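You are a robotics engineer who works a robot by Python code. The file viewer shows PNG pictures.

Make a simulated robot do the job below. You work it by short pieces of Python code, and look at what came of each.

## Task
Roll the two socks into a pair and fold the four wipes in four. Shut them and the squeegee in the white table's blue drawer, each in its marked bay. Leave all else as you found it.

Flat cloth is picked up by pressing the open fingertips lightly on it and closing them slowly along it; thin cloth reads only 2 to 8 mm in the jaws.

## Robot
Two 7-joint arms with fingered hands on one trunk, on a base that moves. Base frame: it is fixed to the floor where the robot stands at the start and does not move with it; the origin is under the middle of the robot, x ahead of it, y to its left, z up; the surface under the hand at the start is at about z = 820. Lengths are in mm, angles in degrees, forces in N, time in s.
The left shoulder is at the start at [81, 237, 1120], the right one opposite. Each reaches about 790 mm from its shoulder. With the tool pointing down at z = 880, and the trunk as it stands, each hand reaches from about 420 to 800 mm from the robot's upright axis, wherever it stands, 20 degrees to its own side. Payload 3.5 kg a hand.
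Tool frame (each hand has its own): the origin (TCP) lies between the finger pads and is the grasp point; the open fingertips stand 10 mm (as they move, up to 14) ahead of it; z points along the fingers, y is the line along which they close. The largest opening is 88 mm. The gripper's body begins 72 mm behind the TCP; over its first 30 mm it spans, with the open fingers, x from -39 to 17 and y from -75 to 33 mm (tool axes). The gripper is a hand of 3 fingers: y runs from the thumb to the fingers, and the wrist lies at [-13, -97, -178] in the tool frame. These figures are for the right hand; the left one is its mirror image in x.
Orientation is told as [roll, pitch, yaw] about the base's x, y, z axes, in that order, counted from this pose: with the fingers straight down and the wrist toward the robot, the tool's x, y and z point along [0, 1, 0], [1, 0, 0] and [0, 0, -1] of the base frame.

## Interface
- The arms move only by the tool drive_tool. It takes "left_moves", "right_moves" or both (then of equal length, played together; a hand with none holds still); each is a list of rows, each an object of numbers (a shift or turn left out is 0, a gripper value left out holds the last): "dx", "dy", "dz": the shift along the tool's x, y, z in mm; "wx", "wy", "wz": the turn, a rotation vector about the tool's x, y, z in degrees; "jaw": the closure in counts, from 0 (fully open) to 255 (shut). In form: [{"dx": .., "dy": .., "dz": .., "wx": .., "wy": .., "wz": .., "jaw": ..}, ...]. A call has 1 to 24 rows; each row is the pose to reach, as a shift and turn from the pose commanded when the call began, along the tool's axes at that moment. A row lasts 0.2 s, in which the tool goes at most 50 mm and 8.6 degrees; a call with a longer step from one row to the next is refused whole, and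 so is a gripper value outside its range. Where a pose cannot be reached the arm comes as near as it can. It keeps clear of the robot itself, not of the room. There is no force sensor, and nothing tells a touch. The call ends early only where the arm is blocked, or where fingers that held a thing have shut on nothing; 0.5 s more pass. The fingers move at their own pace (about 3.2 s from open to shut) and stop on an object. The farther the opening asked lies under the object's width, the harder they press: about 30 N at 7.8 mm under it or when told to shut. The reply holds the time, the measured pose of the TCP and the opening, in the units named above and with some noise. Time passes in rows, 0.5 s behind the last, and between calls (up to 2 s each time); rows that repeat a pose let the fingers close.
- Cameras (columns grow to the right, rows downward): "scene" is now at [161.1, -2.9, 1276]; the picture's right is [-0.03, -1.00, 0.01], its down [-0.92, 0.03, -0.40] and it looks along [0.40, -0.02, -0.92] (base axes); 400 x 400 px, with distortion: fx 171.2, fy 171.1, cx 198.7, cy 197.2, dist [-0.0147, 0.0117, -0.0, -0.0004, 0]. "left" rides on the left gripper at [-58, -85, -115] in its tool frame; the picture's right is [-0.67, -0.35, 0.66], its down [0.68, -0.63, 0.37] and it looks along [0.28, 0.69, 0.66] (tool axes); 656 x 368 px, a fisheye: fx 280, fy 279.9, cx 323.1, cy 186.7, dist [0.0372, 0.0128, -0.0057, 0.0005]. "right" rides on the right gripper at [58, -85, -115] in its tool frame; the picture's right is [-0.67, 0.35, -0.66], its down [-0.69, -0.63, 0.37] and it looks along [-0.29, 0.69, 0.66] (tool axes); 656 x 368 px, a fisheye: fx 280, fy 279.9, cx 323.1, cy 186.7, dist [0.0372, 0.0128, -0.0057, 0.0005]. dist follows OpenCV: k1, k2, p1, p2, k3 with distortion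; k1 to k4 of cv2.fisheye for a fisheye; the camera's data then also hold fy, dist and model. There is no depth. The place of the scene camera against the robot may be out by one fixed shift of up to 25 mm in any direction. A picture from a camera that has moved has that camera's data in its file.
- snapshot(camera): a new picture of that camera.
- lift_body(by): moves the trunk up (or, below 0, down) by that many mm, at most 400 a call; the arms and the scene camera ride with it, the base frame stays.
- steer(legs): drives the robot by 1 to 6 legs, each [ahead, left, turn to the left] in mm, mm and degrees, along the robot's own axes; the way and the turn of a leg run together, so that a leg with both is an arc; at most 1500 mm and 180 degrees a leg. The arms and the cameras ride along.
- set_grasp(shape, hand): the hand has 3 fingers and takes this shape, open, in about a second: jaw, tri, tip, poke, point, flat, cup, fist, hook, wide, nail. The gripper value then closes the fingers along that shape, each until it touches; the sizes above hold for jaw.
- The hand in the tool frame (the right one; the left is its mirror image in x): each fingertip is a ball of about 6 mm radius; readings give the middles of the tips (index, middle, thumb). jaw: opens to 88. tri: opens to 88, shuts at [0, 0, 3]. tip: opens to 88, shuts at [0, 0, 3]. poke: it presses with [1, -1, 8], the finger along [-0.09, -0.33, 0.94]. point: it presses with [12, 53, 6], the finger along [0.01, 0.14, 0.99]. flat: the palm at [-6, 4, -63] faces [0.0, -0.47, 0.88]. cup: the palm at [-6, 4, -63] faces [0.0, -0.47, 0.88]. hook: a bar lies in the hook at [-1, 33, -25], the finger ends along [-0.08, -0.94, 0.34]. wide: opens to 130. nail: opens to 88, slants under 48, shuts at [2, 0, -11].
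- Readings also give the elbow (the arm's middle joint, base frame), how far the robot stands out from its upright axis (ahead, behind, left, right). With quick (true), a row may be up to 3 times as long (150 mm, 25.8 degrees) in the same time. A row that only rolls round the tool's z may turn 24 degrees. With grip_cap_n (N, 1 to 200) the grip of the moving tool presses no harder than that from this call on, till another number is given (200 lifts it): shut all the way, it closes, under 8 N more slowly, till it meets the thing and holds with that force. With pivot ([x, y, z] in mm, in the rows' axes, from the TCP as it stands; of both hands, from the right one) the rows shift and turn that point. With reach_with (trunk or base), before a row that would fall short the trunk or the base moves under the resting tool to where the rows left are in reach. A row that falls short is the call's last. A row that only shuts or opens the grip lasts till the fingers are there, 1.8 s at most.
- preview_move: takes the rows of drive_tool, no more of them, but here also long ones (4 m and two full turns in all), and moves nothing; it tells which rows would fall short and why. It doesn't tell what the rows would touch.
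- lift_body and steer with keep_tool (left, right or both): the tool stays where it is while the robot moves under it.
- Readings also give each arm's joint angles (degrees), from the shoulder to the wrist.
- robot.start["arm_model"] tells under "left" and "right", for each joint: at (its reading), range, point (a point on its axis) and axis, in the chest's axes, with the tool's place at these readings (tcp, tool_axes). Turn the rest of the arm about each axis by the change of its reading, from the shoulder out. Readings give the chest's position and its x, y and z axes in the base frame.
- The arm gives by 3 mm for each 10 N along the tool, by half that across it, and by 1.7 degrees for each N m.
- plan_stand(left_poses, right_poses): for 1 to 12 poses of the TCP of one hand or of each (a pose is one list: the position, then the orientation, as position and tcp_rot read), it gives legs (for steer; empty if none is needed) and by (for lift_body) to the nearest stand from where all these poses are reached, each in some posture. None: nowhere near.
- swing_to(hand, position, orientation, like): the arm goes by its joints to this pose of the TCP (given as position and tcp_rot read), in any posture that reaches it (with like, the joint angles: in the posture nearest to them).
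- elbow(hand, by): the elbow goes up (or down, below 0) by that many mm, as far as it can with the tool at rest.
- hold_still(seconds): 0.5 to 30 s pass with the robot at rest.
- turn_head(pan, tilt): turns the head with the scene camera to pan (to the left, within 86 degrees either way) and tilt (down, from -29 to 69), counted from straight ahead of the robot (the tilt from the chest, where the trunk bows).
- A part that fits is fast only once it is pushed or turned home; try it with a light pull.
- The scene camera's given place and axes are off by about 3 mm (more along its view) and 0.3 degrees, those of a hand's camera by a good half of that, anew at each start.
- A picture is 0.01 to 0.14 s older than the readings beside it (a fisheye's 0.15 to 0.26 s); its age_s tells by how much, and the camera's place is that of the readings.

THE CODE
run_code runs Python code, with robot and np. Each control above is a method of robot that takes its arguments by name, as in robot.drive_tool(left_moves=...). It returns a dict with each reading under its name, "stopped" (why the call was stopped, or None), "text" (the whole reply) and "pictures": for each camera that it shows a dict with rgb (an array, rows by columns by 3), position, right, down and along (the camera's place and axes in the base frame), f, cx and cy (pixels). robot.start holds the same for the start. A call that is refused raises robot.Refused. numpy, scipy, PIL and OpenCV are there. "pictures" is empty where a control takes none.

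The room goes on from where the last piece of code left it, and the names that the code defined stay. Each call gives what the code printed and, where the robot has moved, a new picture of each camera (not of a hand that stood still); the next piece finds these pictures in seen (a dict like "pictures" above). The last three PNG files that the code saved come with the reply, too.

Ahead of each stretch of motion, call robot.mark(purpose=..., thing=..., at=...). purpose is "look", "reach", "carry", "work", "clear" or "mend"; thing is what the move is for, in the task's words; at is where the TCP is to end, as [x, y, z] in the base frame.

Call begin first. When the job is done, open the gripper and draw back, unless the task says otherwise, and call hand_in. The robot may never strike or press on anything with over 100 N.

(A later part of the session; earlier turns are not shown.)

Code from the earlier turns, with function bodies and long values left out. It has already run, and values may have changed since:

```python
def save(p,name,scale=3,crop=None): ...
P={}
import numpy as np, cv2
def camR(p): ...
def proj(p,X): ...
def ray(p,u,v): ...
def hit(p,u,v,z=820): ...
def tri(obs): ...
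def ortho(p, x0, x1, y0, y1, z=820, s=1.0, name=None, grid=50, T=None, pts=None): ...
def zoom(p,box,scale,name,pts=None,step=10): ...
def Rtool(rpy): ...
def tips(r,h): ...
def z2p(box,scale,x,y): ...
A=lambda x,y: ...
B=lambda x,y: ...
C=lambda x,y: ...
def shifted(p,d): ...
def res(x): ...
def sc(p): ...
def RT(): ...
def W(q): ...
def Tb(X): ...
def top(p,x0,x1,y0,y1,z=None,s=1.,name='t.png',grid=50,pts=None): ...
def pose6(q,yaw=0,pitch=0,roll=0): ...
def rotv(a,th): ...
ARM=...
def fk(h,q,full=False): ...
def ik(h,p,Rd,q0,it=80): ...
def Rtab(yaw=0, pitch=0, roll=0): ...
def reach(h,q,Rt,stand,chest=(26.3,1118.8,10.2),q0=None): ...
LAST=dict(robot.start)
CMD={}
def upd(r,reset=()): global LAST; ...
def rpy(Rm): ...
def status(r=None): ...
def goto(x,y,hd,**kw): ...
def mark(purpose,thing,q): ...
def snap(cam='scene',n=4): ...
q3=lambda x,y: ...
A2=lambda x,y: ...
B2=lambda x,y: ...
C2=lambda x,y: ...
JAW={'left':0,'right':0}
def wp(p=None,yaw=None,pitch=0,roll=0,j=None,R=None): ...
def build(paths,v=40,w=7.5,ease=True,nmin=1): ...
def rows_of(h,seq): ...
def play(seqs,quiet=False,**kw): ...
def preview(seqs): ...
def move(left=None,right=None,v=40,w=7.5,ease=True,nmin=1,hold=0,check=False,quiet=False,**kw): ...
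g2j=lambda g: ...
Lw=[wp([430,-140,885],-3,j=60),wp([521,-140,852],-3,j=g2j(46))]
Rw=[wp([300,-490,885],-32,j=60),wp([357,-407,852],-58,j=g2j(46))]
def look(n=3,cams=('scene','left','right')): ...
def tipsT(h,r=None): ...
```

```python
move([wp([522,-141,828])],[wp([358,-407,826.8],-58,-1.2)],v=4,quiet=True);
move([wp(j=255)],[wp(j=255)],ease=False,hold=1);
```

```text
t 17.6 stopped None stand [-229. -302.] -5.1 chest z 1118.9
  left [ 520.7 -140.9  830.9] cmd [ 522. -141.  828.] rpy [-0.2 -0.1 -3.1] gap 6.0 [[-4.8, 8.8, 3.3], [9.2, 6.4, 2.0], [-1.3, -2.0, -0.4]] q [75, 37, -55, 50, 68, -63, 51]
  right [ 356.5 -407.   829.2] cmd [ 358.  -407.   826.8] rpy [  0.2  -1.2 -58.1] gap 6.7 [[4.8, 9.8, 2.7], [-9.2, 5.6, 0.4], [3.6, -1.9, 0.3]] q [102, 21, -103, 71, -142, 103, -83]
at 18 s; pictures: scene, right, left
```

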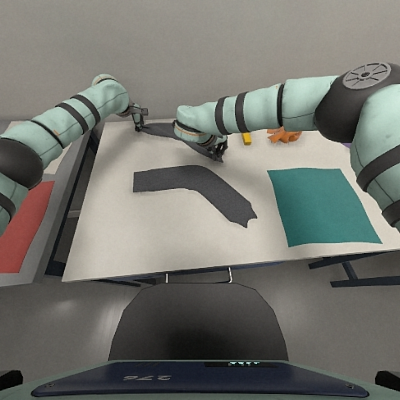

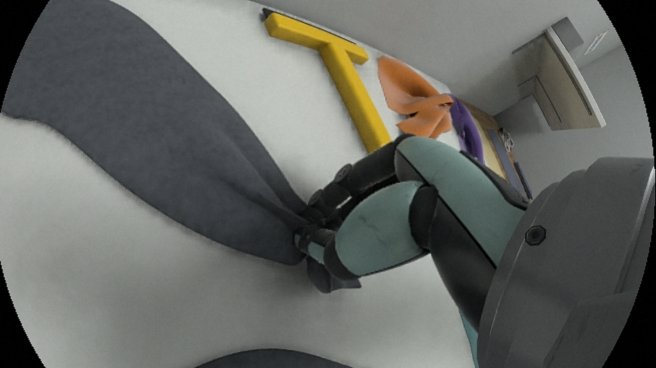

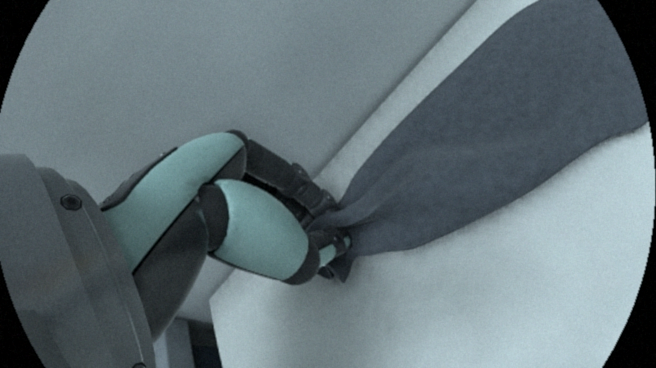

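```python
nrm=np.array([.913,-.41,0]); LT=np.array([269.4,-164.5,0]); RTg=np.array([141,-449.5,0]); Z=lambda z:np.array([0,0,z])
Lw=[wp([500,-145,915],-1),wp([440,-170,965],2),wp(LT+nrm*100+Z(965),4.4)]
Rw=[wp([340,-414,915],-56),wp([295,-450,965],-53),wp(RTg+nrm*100+Z(965),-50.6)]
move(Lw,Rw,v=25,check=True)
mark('carry','far sock onto the near sock',LT+Z(833))
move(Lw,Rw,v=25);
P['c']=look()
save(P['c']['scene'],'a.png',4,(60,60,340,270))
```

```text
12 rows: every row is in reach
left fingertips at the last pose, as now bent (base frame): [[737.0, 3.0, 963.0], [737.0, 17.0, 964.0], [727.0, 8.0, 966.0]]
right fingertips at the last pose, as now bent (base frame): [[542.0, -241.0, 963.0], [527.0, -243.0, 965.0], [535.0, -231.0, 966.0]]
t 21.9 stopped None stand [-229. -302.] -5.1 chest z 1117.9
  left [ 359.8 -205.8  966.9] cmd [ 360.7 -205.5  965. ] rpy [-0.1  0.2  4.5] gap 3.6 [[-4.8, 8.8, 3.3], [7.0, 7.0, 2.1], [-1.3, -2.0, -0.4]] q [82, 54, -58, 106, 87, -108, 110]
  right [ 231.2 -490.5  966.1] cmd [ 232.3 -490.5  965. ] rpy [  0.1   0.  -50.7] gap 0.0 [[5.7, 9.2, 3.6], [-10.8, 0.4, -0.5], [3.5, -0.6, 1.1]] q [118, 55, -101, 121, -140, 112, -81]
at 22 s; pictures: scene, right, left, a.png
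```

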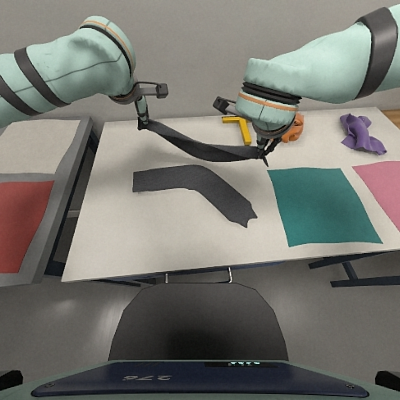

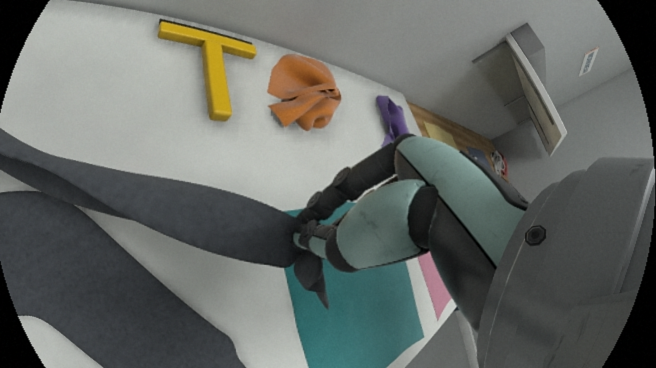

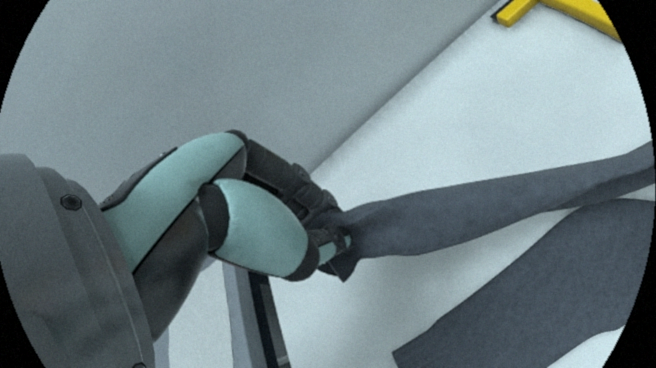

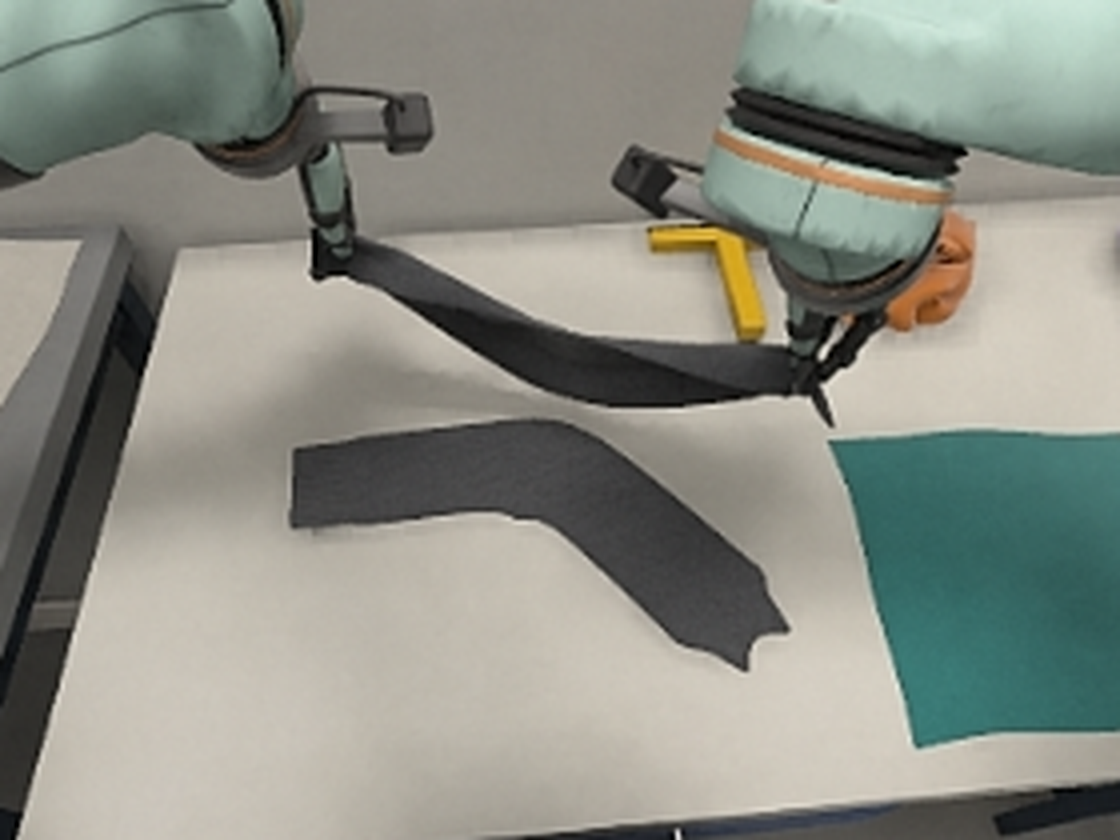

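```python
Lw=[wp(LT+nrm*98+Z(940),4.4),wp(LT+nrm*60+Z(912),4.4),wp(LT+nrm*20+Z(878),4.4),wp(LT+nrm*0+Z(852),4.4)]
toe=np.array([-.77,-.64,0])
Rw=[wp(RTg+nrm*98+Z(940),-50.6,0,-7),wp(RTg+nrm*60+toe*3+Z(912),-50.6,0,-15),wp(RTg+nrm*20+toe*6+Z(878),-50.6,0,-22),wp(RTg+toe*6+Z(852),-50.6,0,-22)]
move(Lw,Rw,v=18,check=True)
move(Lw,Rw,v=18);
P['c']=look()
top(P['c']['scene'],0,450,-600,-50,s=2,name='a.png');
```

```text
10 rows: every row is in reach
left fingertips at the last pose, as now bent (base frame): [[659.0, 66.0, 850.0], [658.0, 78.0, 851.0], [649.0, 71.0, 853.0]]
right fingertips at the last pose, as now bent (base frame): [[457.0, -181.0, 848.0], [441.0, -179.0, 858.0], [451.0, -172.0, 851.0]]
t 24.4 stopped None stand [-229. -302.] -5.1 chest z 1119.3
  left [ 268.1 -164.   853.4] cmd [ 269.4 -164.5  852. ] rpy [-0.2  0.2  4.5] gap 3.6 [[-4.8, 8.8, 3.3], [7.0, 7.0, 2.1], [-1.3, -2.0, -0.4]] q [64, 61, -63, 126, 69, -104, 121]
  right [ 135.2 -452.2  852.9] cmd [ 136.4 -453.3  852. ] rpy [-22.2   0.1 -50.6] gap 0.0 [[5.7, 9.2, 3.6], [-10.9, 0.4, 0.3], [3.5, -0.6, 1.1]] q [110, 31, -107, 117, -136, 122, -77]
at 24 s; pictures: scene, right, left, a.png
```

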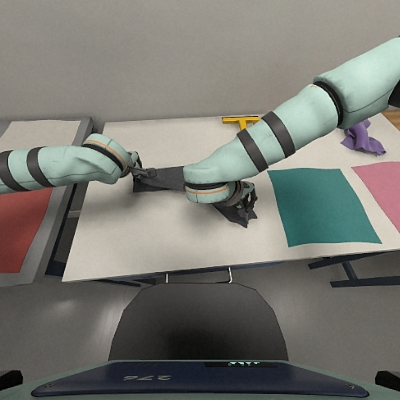

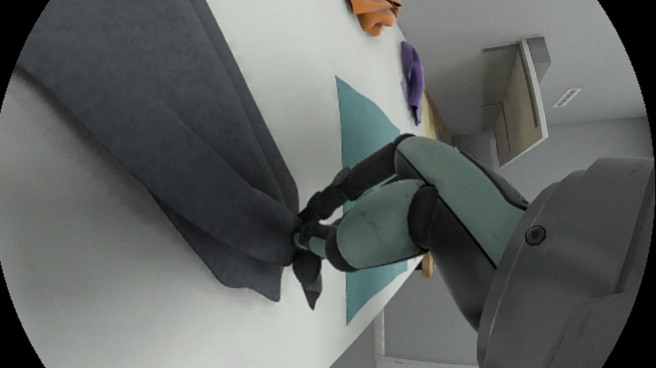

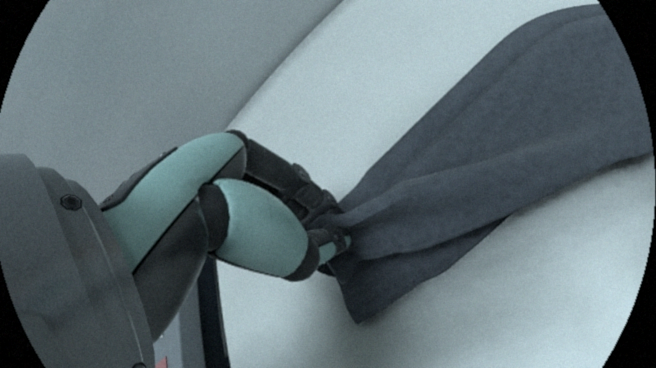

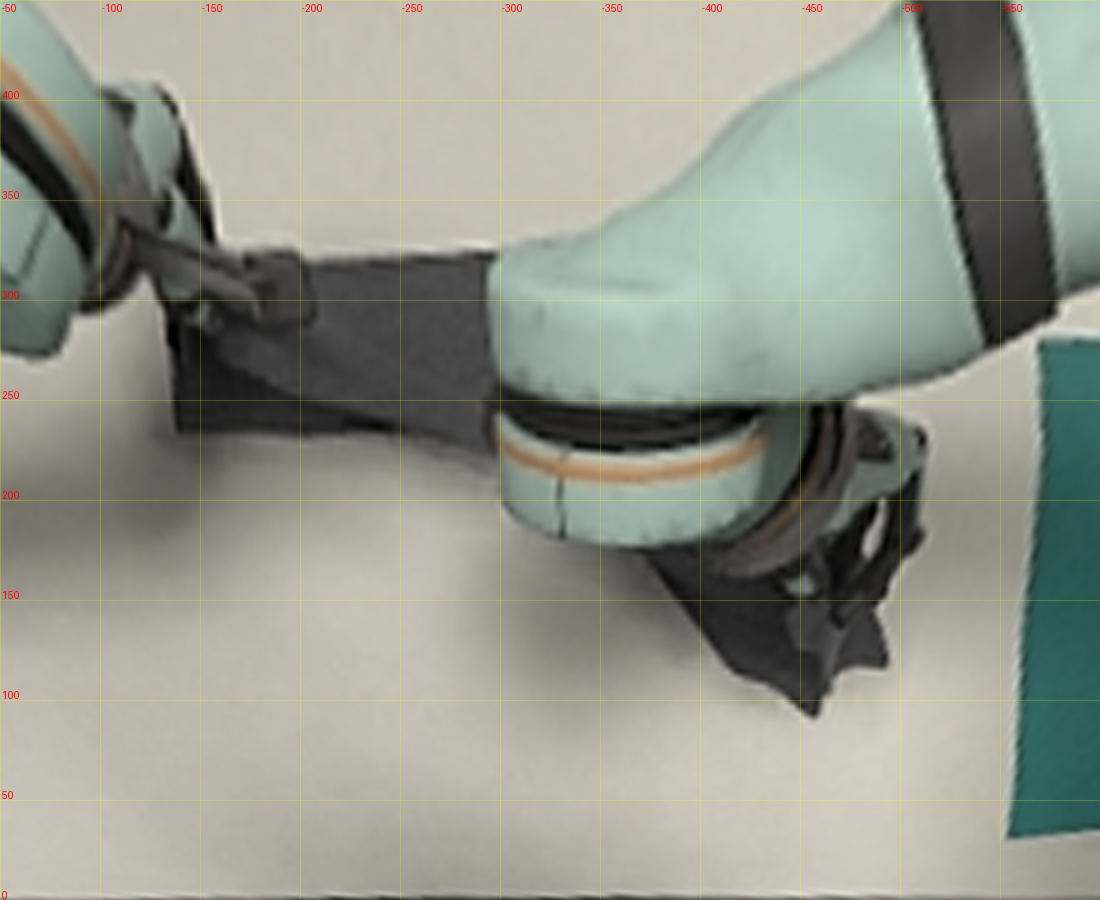

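```python
move([wp(LT+np.array([1,0,0])+Z(831),4.4)],[wp(RTg+np.array([2,0,0])+Z(830.5),-50.6,-1,0)],v=10,quiet=True);
mark('clear','sock',LT+Z(900))
move([wp(j=g2j(50))],[wp(j=g2j(50))],ease=False);
move([wp(LT+Z(860),4.4),wp([270,-90,900],0)],[wp(RTg+Z(860),-50.6),wp([140,-520,900],-20)],v=30);
P['d']=look()
top(P['d']['scene'],0,450,-600,-50,s=2,name='a.png');
```

```text
t 31.8 stopped None stand [-229. -302.] -5.1 chest z 1118.1
  left [ 268.9 -164.1  833.4] cmd [ 270.4 -164.5  831. ] rpy [-0.2 -0.   4.5] gap 51.8 [[-4.9, 32.4, 2.8], [9.4, 33.6, 3.2], [0.1, -32.2, 3.2]] q [62, 60, -64, 125, 65, -102, 121]
  right [ 141.7 -448.9  832.8] cmd [ 143.  -449.5  830.5] rpy [ -0.2  -0.9 -50.8] gap 53.5 [[4.7, 30.0, 3.1], [-9.1, 30.0, 2.9], [-0.6, -34.0, 2.9]] q [108, 35, -111, 129, -151, 113, -50]
t 34.2 stopped None stand [-229. -302.] -5.1 chest z 1119.0
  left [ 268.6 -100.8  900.6] cmd [270. -90. 900.] rpy [-0.1  0.2  0.4] gap 50.2 [[-5.8, 30.7, 2.8], [8.5, 31.9, 2.8], [0.1, -32.2, 3.2]] q [62, 78, -55, 131, 74, -91, 105]
  right [ 138.7 -486.8  898.3] cmd [ 140. -520.  900.] rpy [  0.    0.2 -28.2] gap 51.4 [[4.7, 30.0, 3.1], [-9.1, 30.0, 2.9], [0.4, -32.4, 3.0]] q [140, 40, -137, 144, -144, 72, -41]
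at 34 s; pictures: scene, right, left, a.png
```

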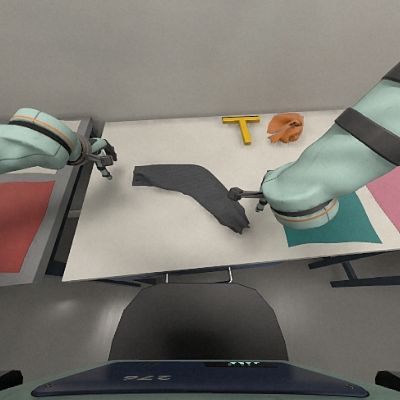

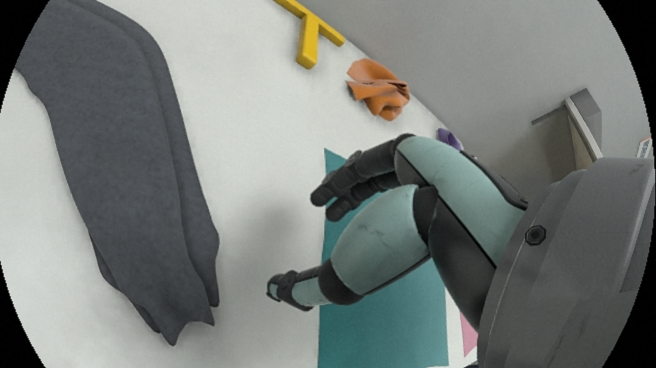

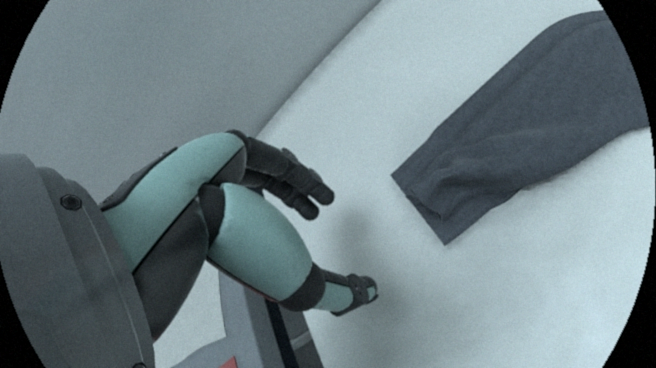

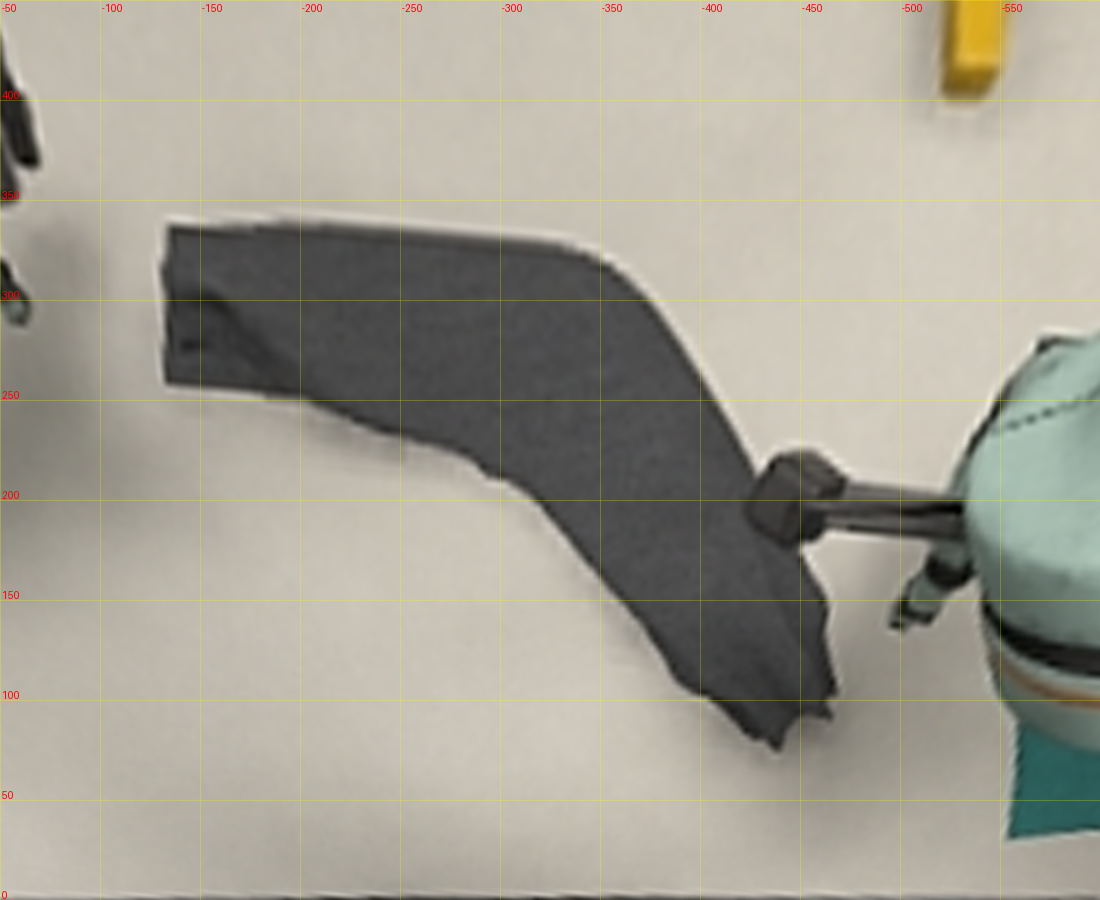

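```python
print(LAST['text']); print([k for k in LAST])
r=robot.preview_move(right_moves=[dict(dx=0)],left_moves=[dict(dx=0)]); print(r['text'])
print(tips(LAST,'left'),tips(LAST,'right'))
top(P['d']['right'],50,380,-520,-250,s=3,name='a.png',grid=20);
top(P['d']['left'],180,380,-380,-80,s=3,name='b.png',grid=20);
```

```text
time_s: 34.2
left_position: [667.4, 133.9, 900.6]
left_tcp_rot: [-0.1, 0.2, -14.2]
left_finger_gap: 50.2
left_shape: jaw
left_fingertips: [[-5.8, 30.7, 2.8], [8.5, 31.9, 2.8], [0.1, -32.2, 3.2]]
left_joint angles: [61.6, 77.7, -55.4, 131.0, 74.3, -91.2, 105.3]
left_elbow: [529.0, 453.0, 1104.0]
right_position: [444.4, -206.9, 898.3]
right_tcp_rot: [0.0, 0.2, -42.8]
right_finger_gap: 51.4
right_shape: jaw
right_fingertips: [[4.7, 30.0, 3.1], [-9.1, 30.0, 2.9], [0.4, -32.4, 3.0]]
right_joint angles: [140.2, 39.5, -137.1, 144.2, -144.1, 71.8, -40.6]
right_elbow: [348.0, -286.0, 1331.1]
right hand out of reach, approached as far as the arm can: row 6 (row 6: joint 4 at its end (1 is at the shoulder); short by 20.0 mm and 6.0 degrees)
left joints allow a turn about the tool's z of: [150.0, -40.0]
right joints allow a turn about the tool's z of: [260.0, 0.0]
trunk travel left (down, up): [-197.0, 257.0]
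robot x, y, heading: [135.4, 64.7, -19.7]
stands out: [530.0, 250.0, 560.0, 330.0]
chest position: [163.5, 58.1, 1119.0]
chest axes: [[0.9267, -0.3314, -0.1772], [0.3365, 0.9417, -0.001], [0.1672, -0.0587, 0.9842]]
head pan, tilt: [0.0, 50.0]
['stopped', 'text', 'time_s', 'left_position', 'left_tcp_rot', 'left_finger_gap', 'left_shape', 'left_fingertips', 'left_joint angles', 'left_elbow', 'right_position', 'right_tcp_rot', 'right_finger_gap', 'right_shape', 'right_fingertips', 'right_joint angles', 'right_elbow', 'right hand out of reach, approached as far as the arm can', "left joints allow a turn about the tool's z of", "right joints allow a turn about the tool's z of", 'trunk travel left (down, up)', 'robot x, y, heading', 'stands out', 'chest position', 'chest axes', 'head pan, tilt', 'pictures']
every row is in reach
left fingertips at the last pose, as now bent (base frame): [[696.0, 120.0, 898.0], [700.0, 134.0, 898.0], [636.0, 141.0, 899.0]]
right fingertips at the last pose, as now bent (base frame): [[470.0, -226.0, 894.0], [459.0, -237.0, 894.0], [421.0, -187.0, 894.0]]
[[695.72837054 120.74398599 897.70298117]
 [700.39950368 134.31268768 897.67383434]
 [636.1963812  141.89311994 897.51224881]] [[ 469.59719626 -223.82723234  895.09529934]
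 [ 460.2214185  -233.9531788   895.29529813]
 [ 420.89139016 -184.58562883  895.41311538]]
at 34 s; pictures: scene, a.png, b.png
```

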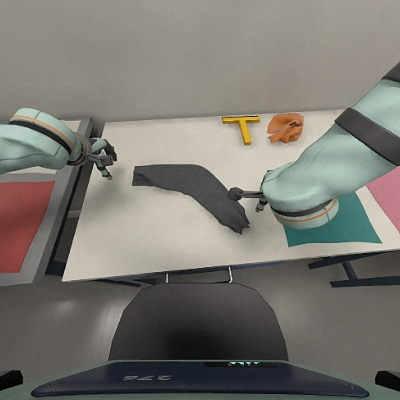

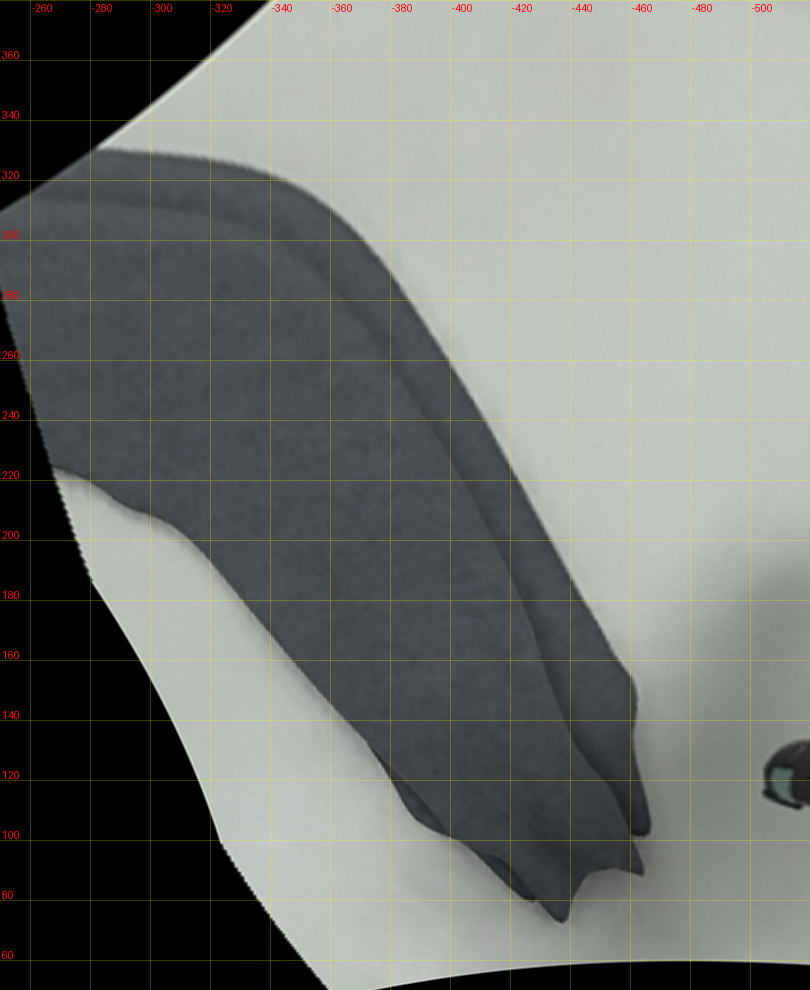

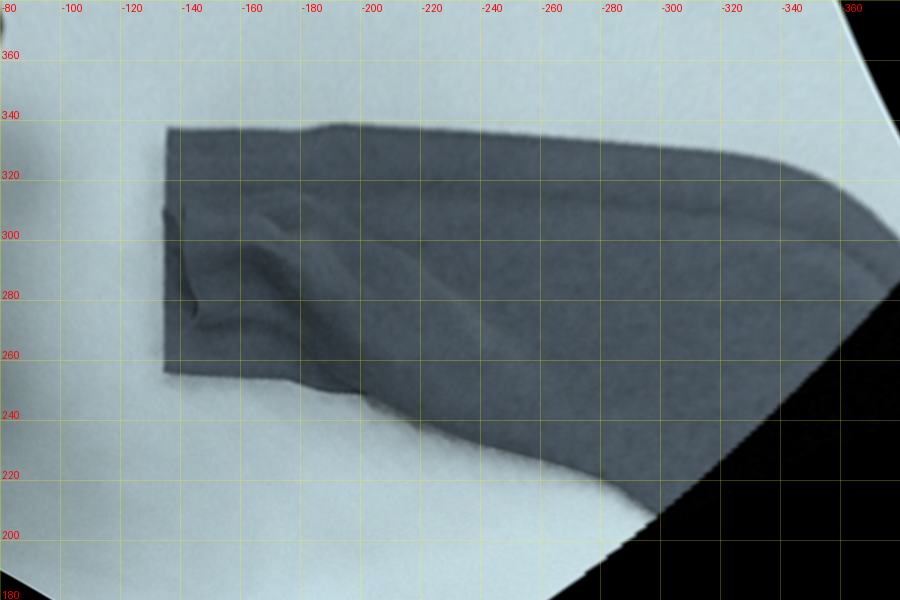

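```python
upd(LAST,('right',))
CMD['left']=(Tb(LAST['left_position'])+np.array([1,0,-1.]),Rtab(0.4))
def play(seqs,quiet=False,**kw):
    N=len(next(iter(seqs.values()))); nch=int(np.ceil(N/24)); size=int(np.ceil(N/nch))
    for i in range(0,N,size):
        args={h+'_moves':rows_of(h,s[i:i+size]) for h,s in seqs.items()}
        r=robot.drive_tool(**args,**kw)
        for h,s in seqs.items():
            p,Rm,j=s[i:i+size][-1]; CMD[h]=(np.array(p),Rm); JAW[h]=int(round(j))
        upd(r)
        odd=[k for k in r if 'reach' in k or 'short' in k or 'block' in k]
        if r['stopped'] or odd:
            print('STOPPED',r['stopped'],[(k,r[k]) for k in odd]); upd(r,tuple(seqs)); status(); raise RuntimeError('stopped')
    if not quiet: status()
    return r
_move=move
def go(left=None,right=None,**kw):
    k2={k:v for k,v in kw.items() if k in('v','w','ease','nmin')}
    paths={h:x for h,x in(('left',left),('right',right)) if x is not None}
    r=preview(build(paths,**k2))
    if 'every row is in reach' not in r['text']:
        print(r['text']); raise RuntimeError('not in reach')
    return _move(left,right,**kw)
def best_ik(h,q,Rt,stand,chest=(26.3,1118.8,10.2),q0=None):
    qq,e=reach(h,q,Rt,stand,chest,q0); m=ARM[h]['rng']
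    return qq,e,np.min(np.minimum(qq-m[:,0],m[:,1]-qq))
def chain(h,poses,stand,chest=(26.3,1118.8,10.2),verbose=False):
    q0=None; worst=0; mm=99
    for p,Rt in poses:
        qq,e,mg=best_ik(h,p,Rt,stand,chest,q0); worst=max(worst,e); mm=min(mm,mg); q0=qq
        if verbose: print(np.round(p),np.round(rpy(Rt)),np.round(qq),round(e,1))
    return worst,mm
def flip_poses(p0,p1,y0,y1):
    return [([*p0,835],Rtab(y0,0)),([*p0,835],Rtab(y0,-30)),([*((np.array(p0)+p1)/2),880],Rtab((y0+y1)/2,10)),([*p1,850],Rtab(y1,55))]
FL=[((95,-442),(170,-393),32,32),((135,-415),(220,-362),32,32),((180,-388),(262,-325),32,50),((225,-355),(275,-270),45,75),((265,-315),(287,-200),70,82),((278,-255),(297,-125),82,82)]
for st in [(-300,-400,10),(-320,-450,20),(-300,-500,30),(-280,-600,40),(-260,-650,45),(-260,-560,45),(-260,-700,60),(-330,-560,25)]:
    for h in('right','left'):
        print(st,h,[tuple(np.round(chain(h,flip_poses(*f),st)).astype(int).tolist()) for f in FL])
```

```text
(-300, -400, 10) right [(66, 3), (72, 3), (115, 3), (138, 3), (199, 3), (162, 3)]
(-300, -400, 10) left [(49, 3), (36, 3), (0, 3), (0, 3), (0, 3), (6, 3)]
(-320, -450, 20) right [(67, 3), (78, 3), (106, 3), (177, 3), (195, 3), (168, 3)]
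(-320, -450, 20) left [(0, 3), (29, 3), (41, 4), (19, 14), (89, 6), (47, 3)]
(-300, -500, 30) right [(44, 3), (60, 3), (87, 3), (156, 3), (181, 3), (233, 3)]
(-300, -500, 30) left [(5, 3), (44, 9), (59, 3), (42, 18), (53, 3), (83, 9)]
(-280, -600, 40) right [(15, 3), (30, 3), (74, 3), (148, 3), (176, 3), (187, 3)]
(-280, -600, 40) left [(22, 3), (63, 14), (85, 3), (75, 5), (95, 3), (127, 3)]
(-260, -650, 45) right [(0, 3), (14, 3), (60, 3), (136, 3), (172, 3), (193, 3)]
(-260, -650, 45) left [(27, 3), (69, 14), (95, 3), (92, 3), (114, 3), (150, 3)]
(-260, -560, 45) right [(33, 3), (34, 3), (51, 3), (124, 3), (152, 3), (173, 3)]
(-260, -560, 45) left [(34, 3), (62, 6), (81, 3), (70, 4), (82, 3), (169, 3)]
(-260, -700, 60) right [(5, 3), (21, 3), (52, 3), (123, 3), (150, 3), (181, 3)]
(-260, -700, 60) left [(90, 3), (115, 8), (164, 3), (159, 3), (179, 3), (225, 9)]
(-330, -560, 25) right [(40, 3), (55, 3), (109, 3), (160, 3), (205, 3), (220, 3)]
(-330, -560, 25) left [(10, 3), (48, 18), (68, 3), (56, 18), (72, 3), (99, 15)]
at 34 s; pictures: none, as the robot has not moved
```

```python
def cont(h,poses,stand,q0=None,chest=(26.3,1118.8,10.2)):
    out=[]
    for p,Rt in poses:
        q0,e=reach(h,p,Rt,stand,chest,q0); out.append((q0,e))
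        if e>3: break
    return out
def prange(h,p,yaw,stand=(0,0,0),axis='pitch'):
    n=max(1,int(abs(yaw)/15))
    o=cont(h,[(p,Rtab(y)) for y in np.linspace(0,yaw,n+1)],stand)
    if o[-1][1]>3: return None
    q=o[-1][0]; res=[]
    for sg in(-1,1):
        angs=sg*np.arange(10,91,10)
        o=cont(h,[(p,Rtab(yaw,a) if axis=='pitch' else Rtab(yaw,0,a)) for a in angs],stand,q)
        k=len(o)-(o[-1][1]>3); res.append(int(sg*10*k))
    return tuple(res)
for p in [(400,100,840),(500,100,840),(400,0,840),(500,0,840),(450,-100,840),(450,250,840)]:
    print('left',p,{y:prange('left',p,y) for y in(-150,-120,-90,-60,-30,0,30,60,90)})
```

```text
left (400, 100, 840) {-150: (-10, 90), -120: (-40, 90), -90: (-80, 90), -60: (-90, 80), -30: (-90, 80), 0: (-90, 80), 30: None, 60: None, 90: None}
left (500, 100, 840) {-150: (-10, 90), -120: (-40, 90), -90: (-80, 90), -60: (-90, 80), -30: (-90, 70), 0: (-90, 70), 30: (-90, 80), 60: (0, 90), 90: None}
left (400, 0, 840) {-150: (-20, 90), -120: (-60, 90), -90: (-90, 90), -60: (-90, 80), -30: (-90, 70), 0: (-90, 80), 30: None, 60: None, 90: None}
left (500, 0, 840) {-150: (-10, 90), -120: (-50, 90), -90: (-90, 70), -60: (-90, 60), -30: (-90, 60), 0: (-90, 60), 30: (-90, 80), 60: (-10, 90), 90: None}
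left (450, -100, 840) {-150: (-20, 90), -120: (-60, 70), -90: (-90, 60), -60: (-90, 50), -30: (-90, 50), 0: (-90, 60), 30: None, 60: None, 90: None}
left (450, 250, 840) {-150: (0, 90), -120: (-20, 90), -90: (-50, 90), -60: (-90, 90), -30: (-90, 80), 0: (-90, 70), 30: (-90, 80), 60: None, 90: None}
at 34 s; pictures: none, as the robot has not moved
```

```python
rng=np.random.default_rng(0)
def all_ik(h,p,Rt,stand,n=40,chest=(26.3,1118.8,10.2)):
    m=ARM[h]['rng']; sols=[]
    for _ in range(n):
        q0=np.r_[ARM[h]['at'][:4]+rng.normal(0,8,4),rng.uniform(m[4:,0],m[4:,1])]
        q,e=reach(h,p,Rt,stand,chest,q0)
        if e<1 and all(np.abs(q-s)[4:].max()>60 for s in sols): sols.append(q)
    return sols
def prange2(h,p,yaw,q,stand=(0,0,0),axis='pitch'):
    res=[]
    for sg in(-1,1):
        angs=sg*np.arange(10,91,10)
        o=cont(h,[(p,Rtab(yaw,a) if axis=='pitch' else Rtab(yaw,0,a)) for a in angs],stand,q)
        k=len(o)-(o[-1][1]>3); res.append(int(sg*10*k))
    return tuple(res)
for p,y in [((450,-50,840),0),((450,-50,840),30),((480,0,840),60),((500,50,840),85)]:
    for h in('right','left'):
        for q in all_ik(h,p,Rtab(y),(0,0,0),20):
            print(h,p,y,np.round(q),prange2(h,p,y,q))
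```

```text
right (450, -50, 840) 0 [ 27.  -4. -25. 119. 116. 130. 158.] (-20, 20)
right (450, -50, 840) 0 [ 104.   41. -107.  121. -161.   86.  -86.] (-10, 60)
right (450, -50, 840) 0 [  59.   35.  -59.  121.  161.  124. -144.] (-90, 10)
right (450, -50, 840) 0 [  48.   26.  -47.  121.   62. -132.  114.] (-90, 80)
left (450, -50, 840) 0 [  60.   13.  -57.  106.   64. -133.  124.] (-90, 70)
left (450, -50, 840) 0 [ 101.   24.  -97.  106. -160.   95.  -94.] (-40, 60)
left (450, -50, 840) 0 [ 148.   -7. -142.  105.   75.  -29.  162.] (-90, 70)
left (450, -50, 840) 0 [  68.   18.  -65.  106.  158.  127. -140.] (-90, 20)
left (450, -50, 840) 0 [ 150.   -9. -144.  105. -120.   25.  -29.] (-40, 60)
left (450, -50, 840) 0 [ 33. -15. -32. 104. 110. 126. 169.] (0, 20)
right (450, -50, 840) 30 [ 67.  48. -67. 122.  62. -84.  85.] (-90, 80)
right (450, -50, 840) 30 [ 23. -20.  -7. 120. 130. 123. 116.] (-20, 20)
right (450, -50, 840) 30 [ 133.   27. -144.  121.   21.  -37.  157.] (-90, 80)
right (450, -50, 840) 30 [  97.   51. -102.  123. -159.   62. -111.] (0, 40)
left (450, -50, 840) 30 [ 150.  -14. -143.   94.  -71.   39.  -55.] (-40, 90)
left (450, -50, 840) 30 [ 152.  -16. -144.   94.  132.  -37.  143.] (-10, 90)
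left (450, -50, 840) 30 [  81.   13.  -75.   95.  161.  146. -118.] (-40, 60)
left (450, -50, 840) 30 [  40.  -18.  -35.   94.   26. -150.  124.] (-90, 10)
left (450, -50, 840) 30 [ 103.   15.  -96.   95. -154.  113.  -81.] (-40, 90)
right (480, 0, 840) 60 [  83.   46.  -82.  106. -130.   50. -167.] (-90, 10)
right (480, 0, 840) 60 [ 72.  43. -68. 105.  78. -62.  36.] (-90, 60)
right (480, 0, 840) 60 [  52.   28.  -40.  105. -157.   89.  157.] (-90, 60)
right (480, 0, 840) 60 [ 125.   30. -137.  105.  161.    9.  -39.] (-90, 60)
right (480, 0, 840) 60 [ 122.   34. -131.  105. -161.   10.  -81.] (-90, 10)
right (480, 0, 840) 60 [  37.  -14.   -4.  104.   59. -126.    8.] (-90, 30)
right (480, 0, 840) 60 [ 38.  -6. -10. 104. 160. 122. 110.] (-10, 60)
left (480, 0, 840) 60 [ 132.    1. -134.   84.  135.  -74.  168.] (-10, 90)
left (480, 0, 840) 60 [ 112.   14. -108.   85. -128.  107.  -61.] (-40, 90)
left (480, 0, 840) 60 [  87.   16.  -78.   85.  120. -153. -152.] (-50, 30)
left (480, 0, 840) 60 [  84.   15.  -75.   85.  161.  160. -110.] (0, 90)
right (500, 50, 840) 85 [  65.   24.  -48.   84. -131.   81.  131.] (-90, 50)
right (500, 50, 840) 85 [ 126.   16. -144.   84.   43.   28.   60.] (-90, 50)
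right (500, 50, 840) 85 [ 100.   34. -101.   85.  -70.   33.  140.] (-90, 50)
right (500, 50, 840) 85 [ 64.  23. -46.  84.  95. -83.  -3.] (-90, 50)
right (500, 50, 840) 85 [ 119.   24. -131.   84. -161.  -21.  -81.] (-90, 10)
left (500, 50, 840) 85 [  99.   20.  -95.   77. -145.  131.  -66.] (-40, 90)
left (500, 50, 840) 85 [ 116.   14. -119.   76.  138. -102. -168.] (-30, 50)
at 34 s; pictures: none, as the robot has not moved
```

```python
QR2=[67,48,-67,122,62,-84,85]
def chain(h,poses,stand,q0,chest=(26.3,1118.8,10.2),verbose=False):
    worst=0; mm=99
    for p,Rt in poses:
        qq,e,mg=best_ik(h,p,Rt,stand,chest,q0); worst=max(worst,e); mm=min(mm,mg); q0=qq
        if verbose: print(np.round(p),np.round(rpy(Rt)),np.round(qq),round(e,1))
    return worst,mm
for st in [(-229,-302,-5),(-260,-330,10),(-280,-350,20),(-300,-400,15),(-260,-400,30),(-245,-330,30),(-245,-270,20),(-245,-330,45),(-250,-420,45)]:
    print(st,[tuple(np.round(chain('right',flip_poses(*f),st,QR2)).astype(int).tolist()) for f in FL])
chain('right',flip_poses(*FL[0]),(-280,-350,20),QR2,verbose=True)
```

```text
(-229, -302, -5) [(93, 3), (0, 3), (0, 10), (11, 4), (76, 9), (138, 3)]
(-260, -330, 10) [(83, 3), (40, 3), (0, 5), (0, 18), (33, 3), (81, 6)]
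(-280, -350, 20) [(49, 3), (25, 3), (0, 3), (0, 15), (22, 3), (70, 18)]
(-300, -400, 15) [(49, 3), (0, 4), (10, 13), (36, 3), (76, 7), (126, 4)]
(-260, -400, 30) [(96, 3), (65, 3), (14, 3), (0, 7), (5, 15), (55, 22)]
(-245, -330, 30) [(81, 3), (68, 3), (35, 3), (0, 4), (0, 21), (6, 15)]
(-245, -270, 20) [(58, 3), (45, 3), (15, 3), (0, 8), (0, 26), (4, 14)]
(-245, -330, 45) [(118, 3), (83, 3), (56, 3), (40, 3), (83, 3), (0, 20)]
(-250, -420, 45) [(181, 3), (84, 3), (46, 3), (9, 3), (0, 17), (14, 18)]
[  95 -442  835] [ 0.  0. 32.] [   5.   18.   -0.  141.   71. -128.   53.] 48.5
[  95 -442  835] [  0. -30.  32.] [-33.   4.  -0. 141.  53. -38. -26.] 37.5
[ 132. -418.  880.] [ 0. 10. 32.] [  25.   32.   -8.  141.  108. -161.  102.] 10.1
[ 170 -393  850] [ 0. 55. 32.] [  56.   44.  -41.   97.  143. -156.  110.] 0.2
at 34 s; pictures: none, as the robot has not moved
```

```python
for st in [(-350,-440,15),(-350,-400,5),(-360,-380,0),(-340,-420,5),(-340,-360,-5),(-360,-420,10),(-380,-400,10)]:
    print(st,[tuple(np.round(chain('right',flip_poses(*f),st,QR2)).astype(int).tolist()) for f in FL[:3]])
chain('right',flip_poses(*FL[0]),(-360,-380,0),QR2,verbose=True)
```

```text
(-350, -440, 15) [(0, 6), (17, 15), (61, 3)]
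(-350, -400, 5) [(0, 11), (34, 8), (75, 20)]
(-360, -380, 0) [(5, 14), (52, 3), (92, 18)]
(-340, -420, 5) [(0, 10), (35, 7), (77, 20)]
(-340, -360, -5) [(0, 9), (48, 3), (87, 17)]
(-360, -420, 10) [(0, 10), (33, 3), (72, 21)]
(-380, -400, 10) [(0, 12), (38, 6), (80, 18)]
[  95 -442  835] [ 0.  0. 32.] [ 65.  51. -67. 122.  61. -79.  79.] 0.0
[  95 -442  835] [  0. -30.  32.] [ 42.  53. -62. 129.   8. -60.  85.] 0.0
[ 132. -418.  880.] [ 0. 10. 32.] [ 80.  44. -67. 107.  85. -86.  74.] 0.0
[ 170 -393  850] [ 0. 55. 32.] [  95.   -0.  -70.   16.  125. -123.   45.] 4.7
at 34 s; pictures: none, as the robot has not moved
```

```python
mark('reach','toes of the socks',[100,-440,960])
goto(-335,-420,12); status()
go(right=[wp([120,-480,990],0)])
st=(-335,-420,12)
qt,e=reach('right',[100,-440,950],Rtab(32,0),st,q0=QR2); print(qt,e)
q0=np.array(LAST['right_joint angles'])
def chestT(r=None):
    r=r or LAST; return np.array(r['chest position']),np.array(r['chest axes']).T
def fkT(h,q):
    pc,Rc=chestT(); x,Rm=fk(h,q); return Tb(pc+Rc@x),RT().T@Rc@Rm
for s_ in np.linspace(0,1,9):
    x,Rm=fkT('right',q0+(qt-q0)*s_); print(np.round(x),np.round(rpy(Rm)),np.round(x+Rm@[58,-85,-115]))
```

```text
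t 36.1 stopped None stand [-332. -423.] 12.1 chest z 1119.1
  left [ 79.7 -83.1 901.5] cmd [ 79.7 -83.1 901.5] rpy [ 0.   0.1 17.5] gap 50.2 [[-5.8, 30.7, 2.8], [8.5, 31.9, 2.8], [0.1, -32.2, 3.2]] q [62, 78, -55, 131, 74, -91, 105]
  right [  69.8 -491.   898.4] cmd [  69.8 -491.   898.4] rpy [  0.    0.1 -11.2] gap 51.4 [[4.7, 30.0, 3.1], [-9.1, 30.0, 2.9], [0.4, -32.4, 3.0]] q [140, 40, -137, 144, -144, 72, -41]
t 38.0 stopped None stand [-332. -423.] 12.1 chest z 1118.1
  left [ 80.7 -82.3 900.8] cmd [ 79.7 -83.1 901.5] rpy [-0.1  0.2 17.6] gap 50.2 [[-5.8, 30.7, 2.8], [8.5, 31.9, 2.8], [0.1, -32.2, 3.2]] q [62, 78, -55, 131, 74, -91, 105]
  right [ 122.4 -480.4  989.2] cmd [ 120. -480.  990.] rpy [-0.1  0.1 -0.2] gap 51.4 [[4.7, 30.0, 3.1], [-9.1, 30.0, 2.9], [0.4, -32.4, 3.0]] q [147, 61, -130, 138, -129, 69, -81]
[ 76.2446722   63.88559767 -58.55566231 138.2376105   84.46529872
 -97.74524992 101.26810578] 0.019644357805971964
[ 119. -481.  992.] [-0. -0. -0.] [  35. -422. 1107.]
[  33. -409.  969.] [ 21.  32. -13.] [  31. -394. 1122.]
[ -24. -339. 1002.] [ 28.  68. -32.] [  50. -388. 1129.]
[ -25. -289. 1058.] [-101.   70.  175.] [  69. -400. 1111.]
[  21. -270. 1095.] [-98.  31. 151.] [  66. -417. 1078.]
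[  82. -285. 1092.] [-79.  -3. 130.] [  40. -428. 1053.]
[ 124. -325. 1051.] [-49. -22.  97.] [  11. -430. 1048.]
[ 130. -379.  996.] [-17. -19.  59.] [  -3. -429. 1057.]
[ 102. -437.  949.] [-0.  0. 32.] [-1.000e+00 -4.330e+02  1.064e+03]
at 38 s; pictures: scene, right, left
```

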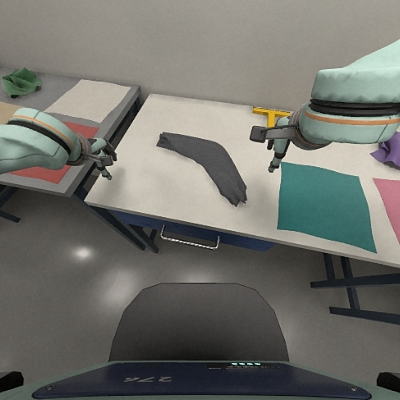

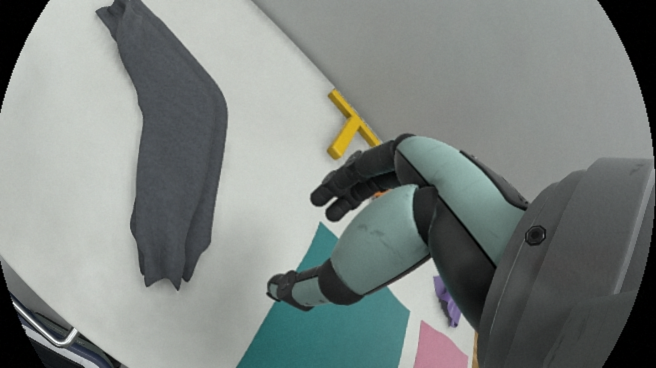

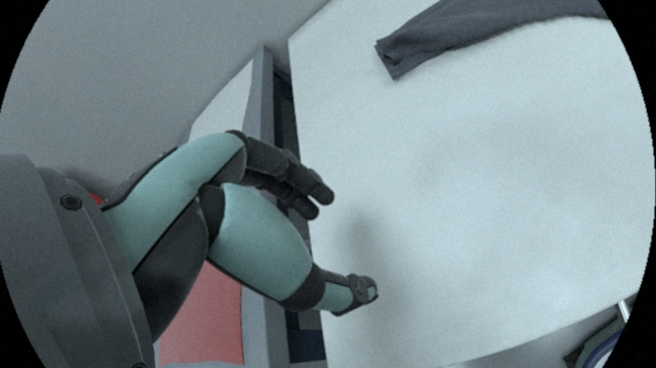

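```python
def swing(h,q,yaw,pitch=0,roll=0,like=None):
    p=[float(v) for v in pose6(q,yaw,pitch,roll)]
    r=robot.swing_to(hand=h,position=p[:3],orientation=p[3:],**({} if like is None else dict(like=[float(v) for v in like])))
    upd(r); CMD[h]=(np.array(q,float),Rtab(yaw,pitch,roll))
    if r['stopped'] or np.linalg.norm(Tb(r[h+'_position'])-q)>5: print(r['text']); upd(r,(h,))
    status(); return r
qt,e=reach('right',[105,-436,910],Rtab(32,0),st,q0=QR2)
swing('right',[105,-436,910],32,like=qt)
P['e']=look()
top(P['e']['right'],40,340,-520,-250,s=3.5,name='a.png',grid=20,pts=tipsT('right'));
top(P['e']['scene'],0,400,-550,-80,s=2,name='b.png',grid=50);
```

```text
t 42.2 stopped None stand [-332. -423.] 12.1 chest z 1119.0
  left [ 80.7 -82.5 900.8] cmd [ 79.7 -83.1 901.5] rpy [-0.1  0.2 17.6] gap 50.2 [[-5.8, 30.7, 2.8], [8.5, 31.9, 2.8], [0.1, -32.2, 3.2]] q [62, 78, -55, 131, 74, -91, 105]
  right [ 105.4 -435.9  909.9] cmd [ 105. -436.  910.] rpy [ 0.1 -0.1 31.9] gap 51.4 [[5.2, 30.5, 3.3], [-10.0, 31.1, 3.1], [0.4, -32.4, 3.0]] q [71, 62, -61, 138, 75, -96, 101]
at 42 s; pictures: scene, right, a.png, b.png
```

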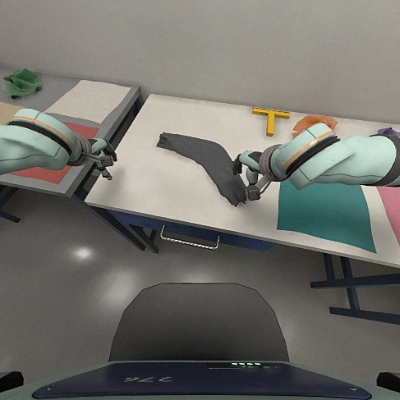

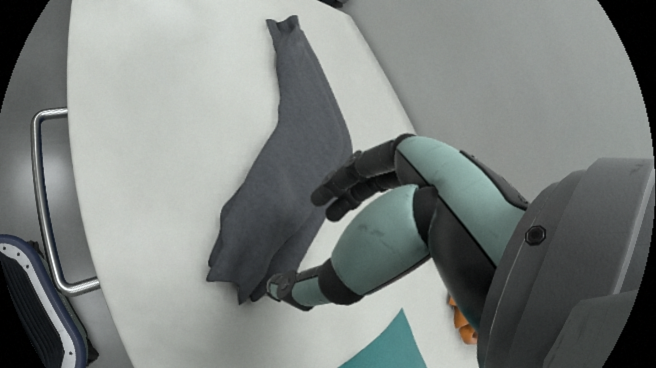

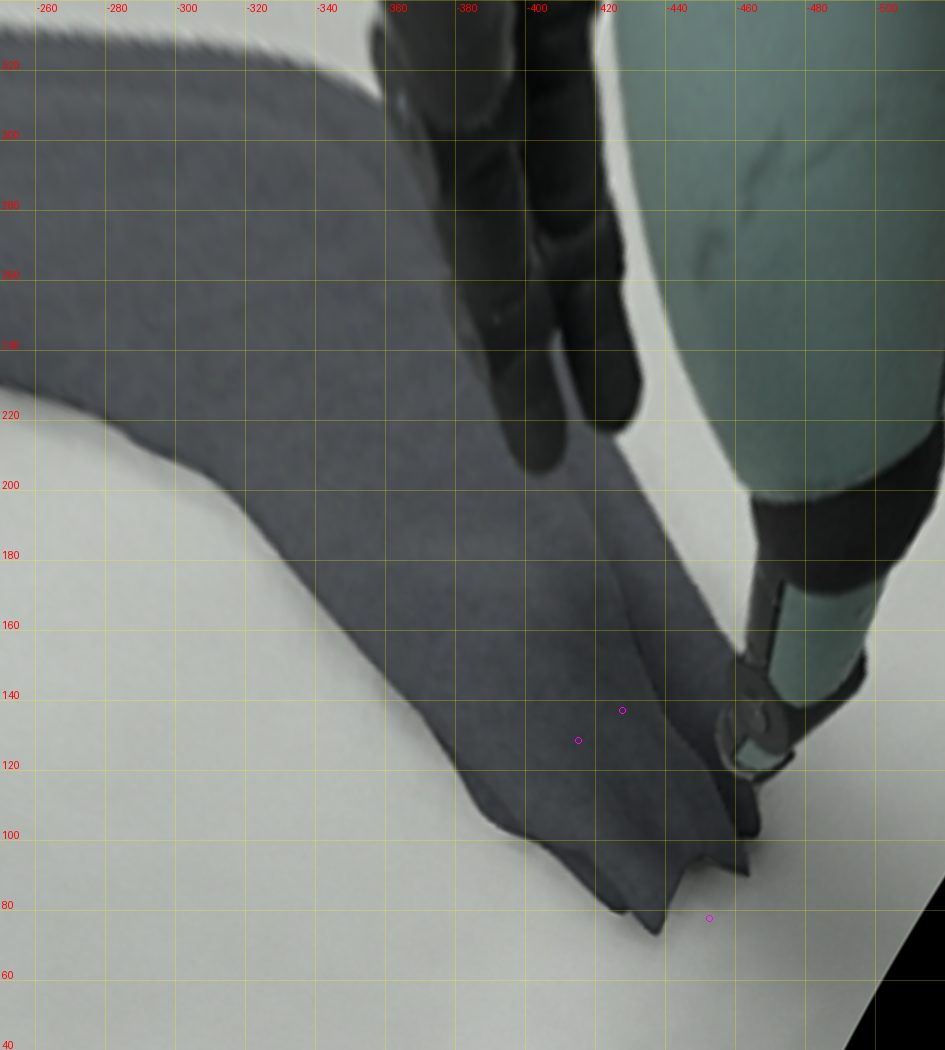

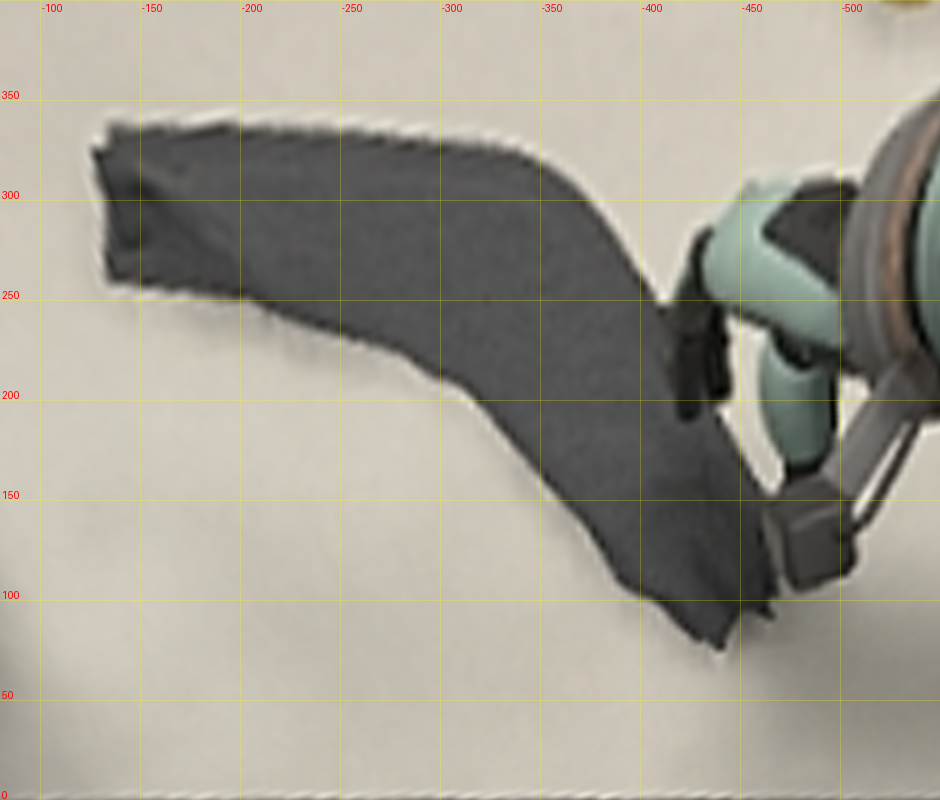

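```python
go(right=[wp([109,-433,845],32,-2),wp([109,-433,827.5],32,-2)],v=[30,10]);
go(right=[wp(j=255)],ease=False);
P['e']=look(cams=('scene','right'))
save(P['e']['right'],'a.png',3,(160,100,460,350))
```

```text
t 43.6 stopped None stand [-332. -423.] 12.1 chest z 1119.2
  left [ 80.2 -82.6 900.8] cmd [ 79.7 -83.1 901.5] rpy [-0.1  0.1 17.6] gap 50.2 [[-5.8, 30.7, 2.8], [8.5, 31.9, 2.8], [0.1, -32.2, 3.2]] q [62, 78, -55, 131, 74, -91, 105]
  right [ 109.2 -432.5  830.5] cmd [ 109.  -433.   827.5] rpy [ 0.1 -2.3 31.8] gap 51.6 [[5.2, 30.5, 3.3], [-8.9, 31.8, 2.5], [0.4, -32.4, 3.0]] q [59, 57, -66, 132, 55, -89, 97]
t 47.2 stopped None stand [-332. -423.] 12.1 chest z 1119.1
  left [ 80.3 -82.4 900.9] cmd [ 79.7 -83.1 901.5] rpy [-0.1  0.1 17.6] gap 50.2 [[-5.8, 30.7, 2.8], [8.5, 31.9, 2.8], [0.1, -32.2, 3.2]] q [62, 78, -55, 131, 74, -91, 105]
  right [ 109.3 -432.   830.4] cmd [ 109.  -433.   827.5] rpy [ 0.1 -2.3 31.9] gap 9.1 [[3.6, 11.1, 2.3], [-8.6, 10.0, 2.2], [1.2, 0.6, 0.0]] q [59, 57, -66, 132, 54, -89, 97]
at 47 s; pictures: scene, right, a.png
```

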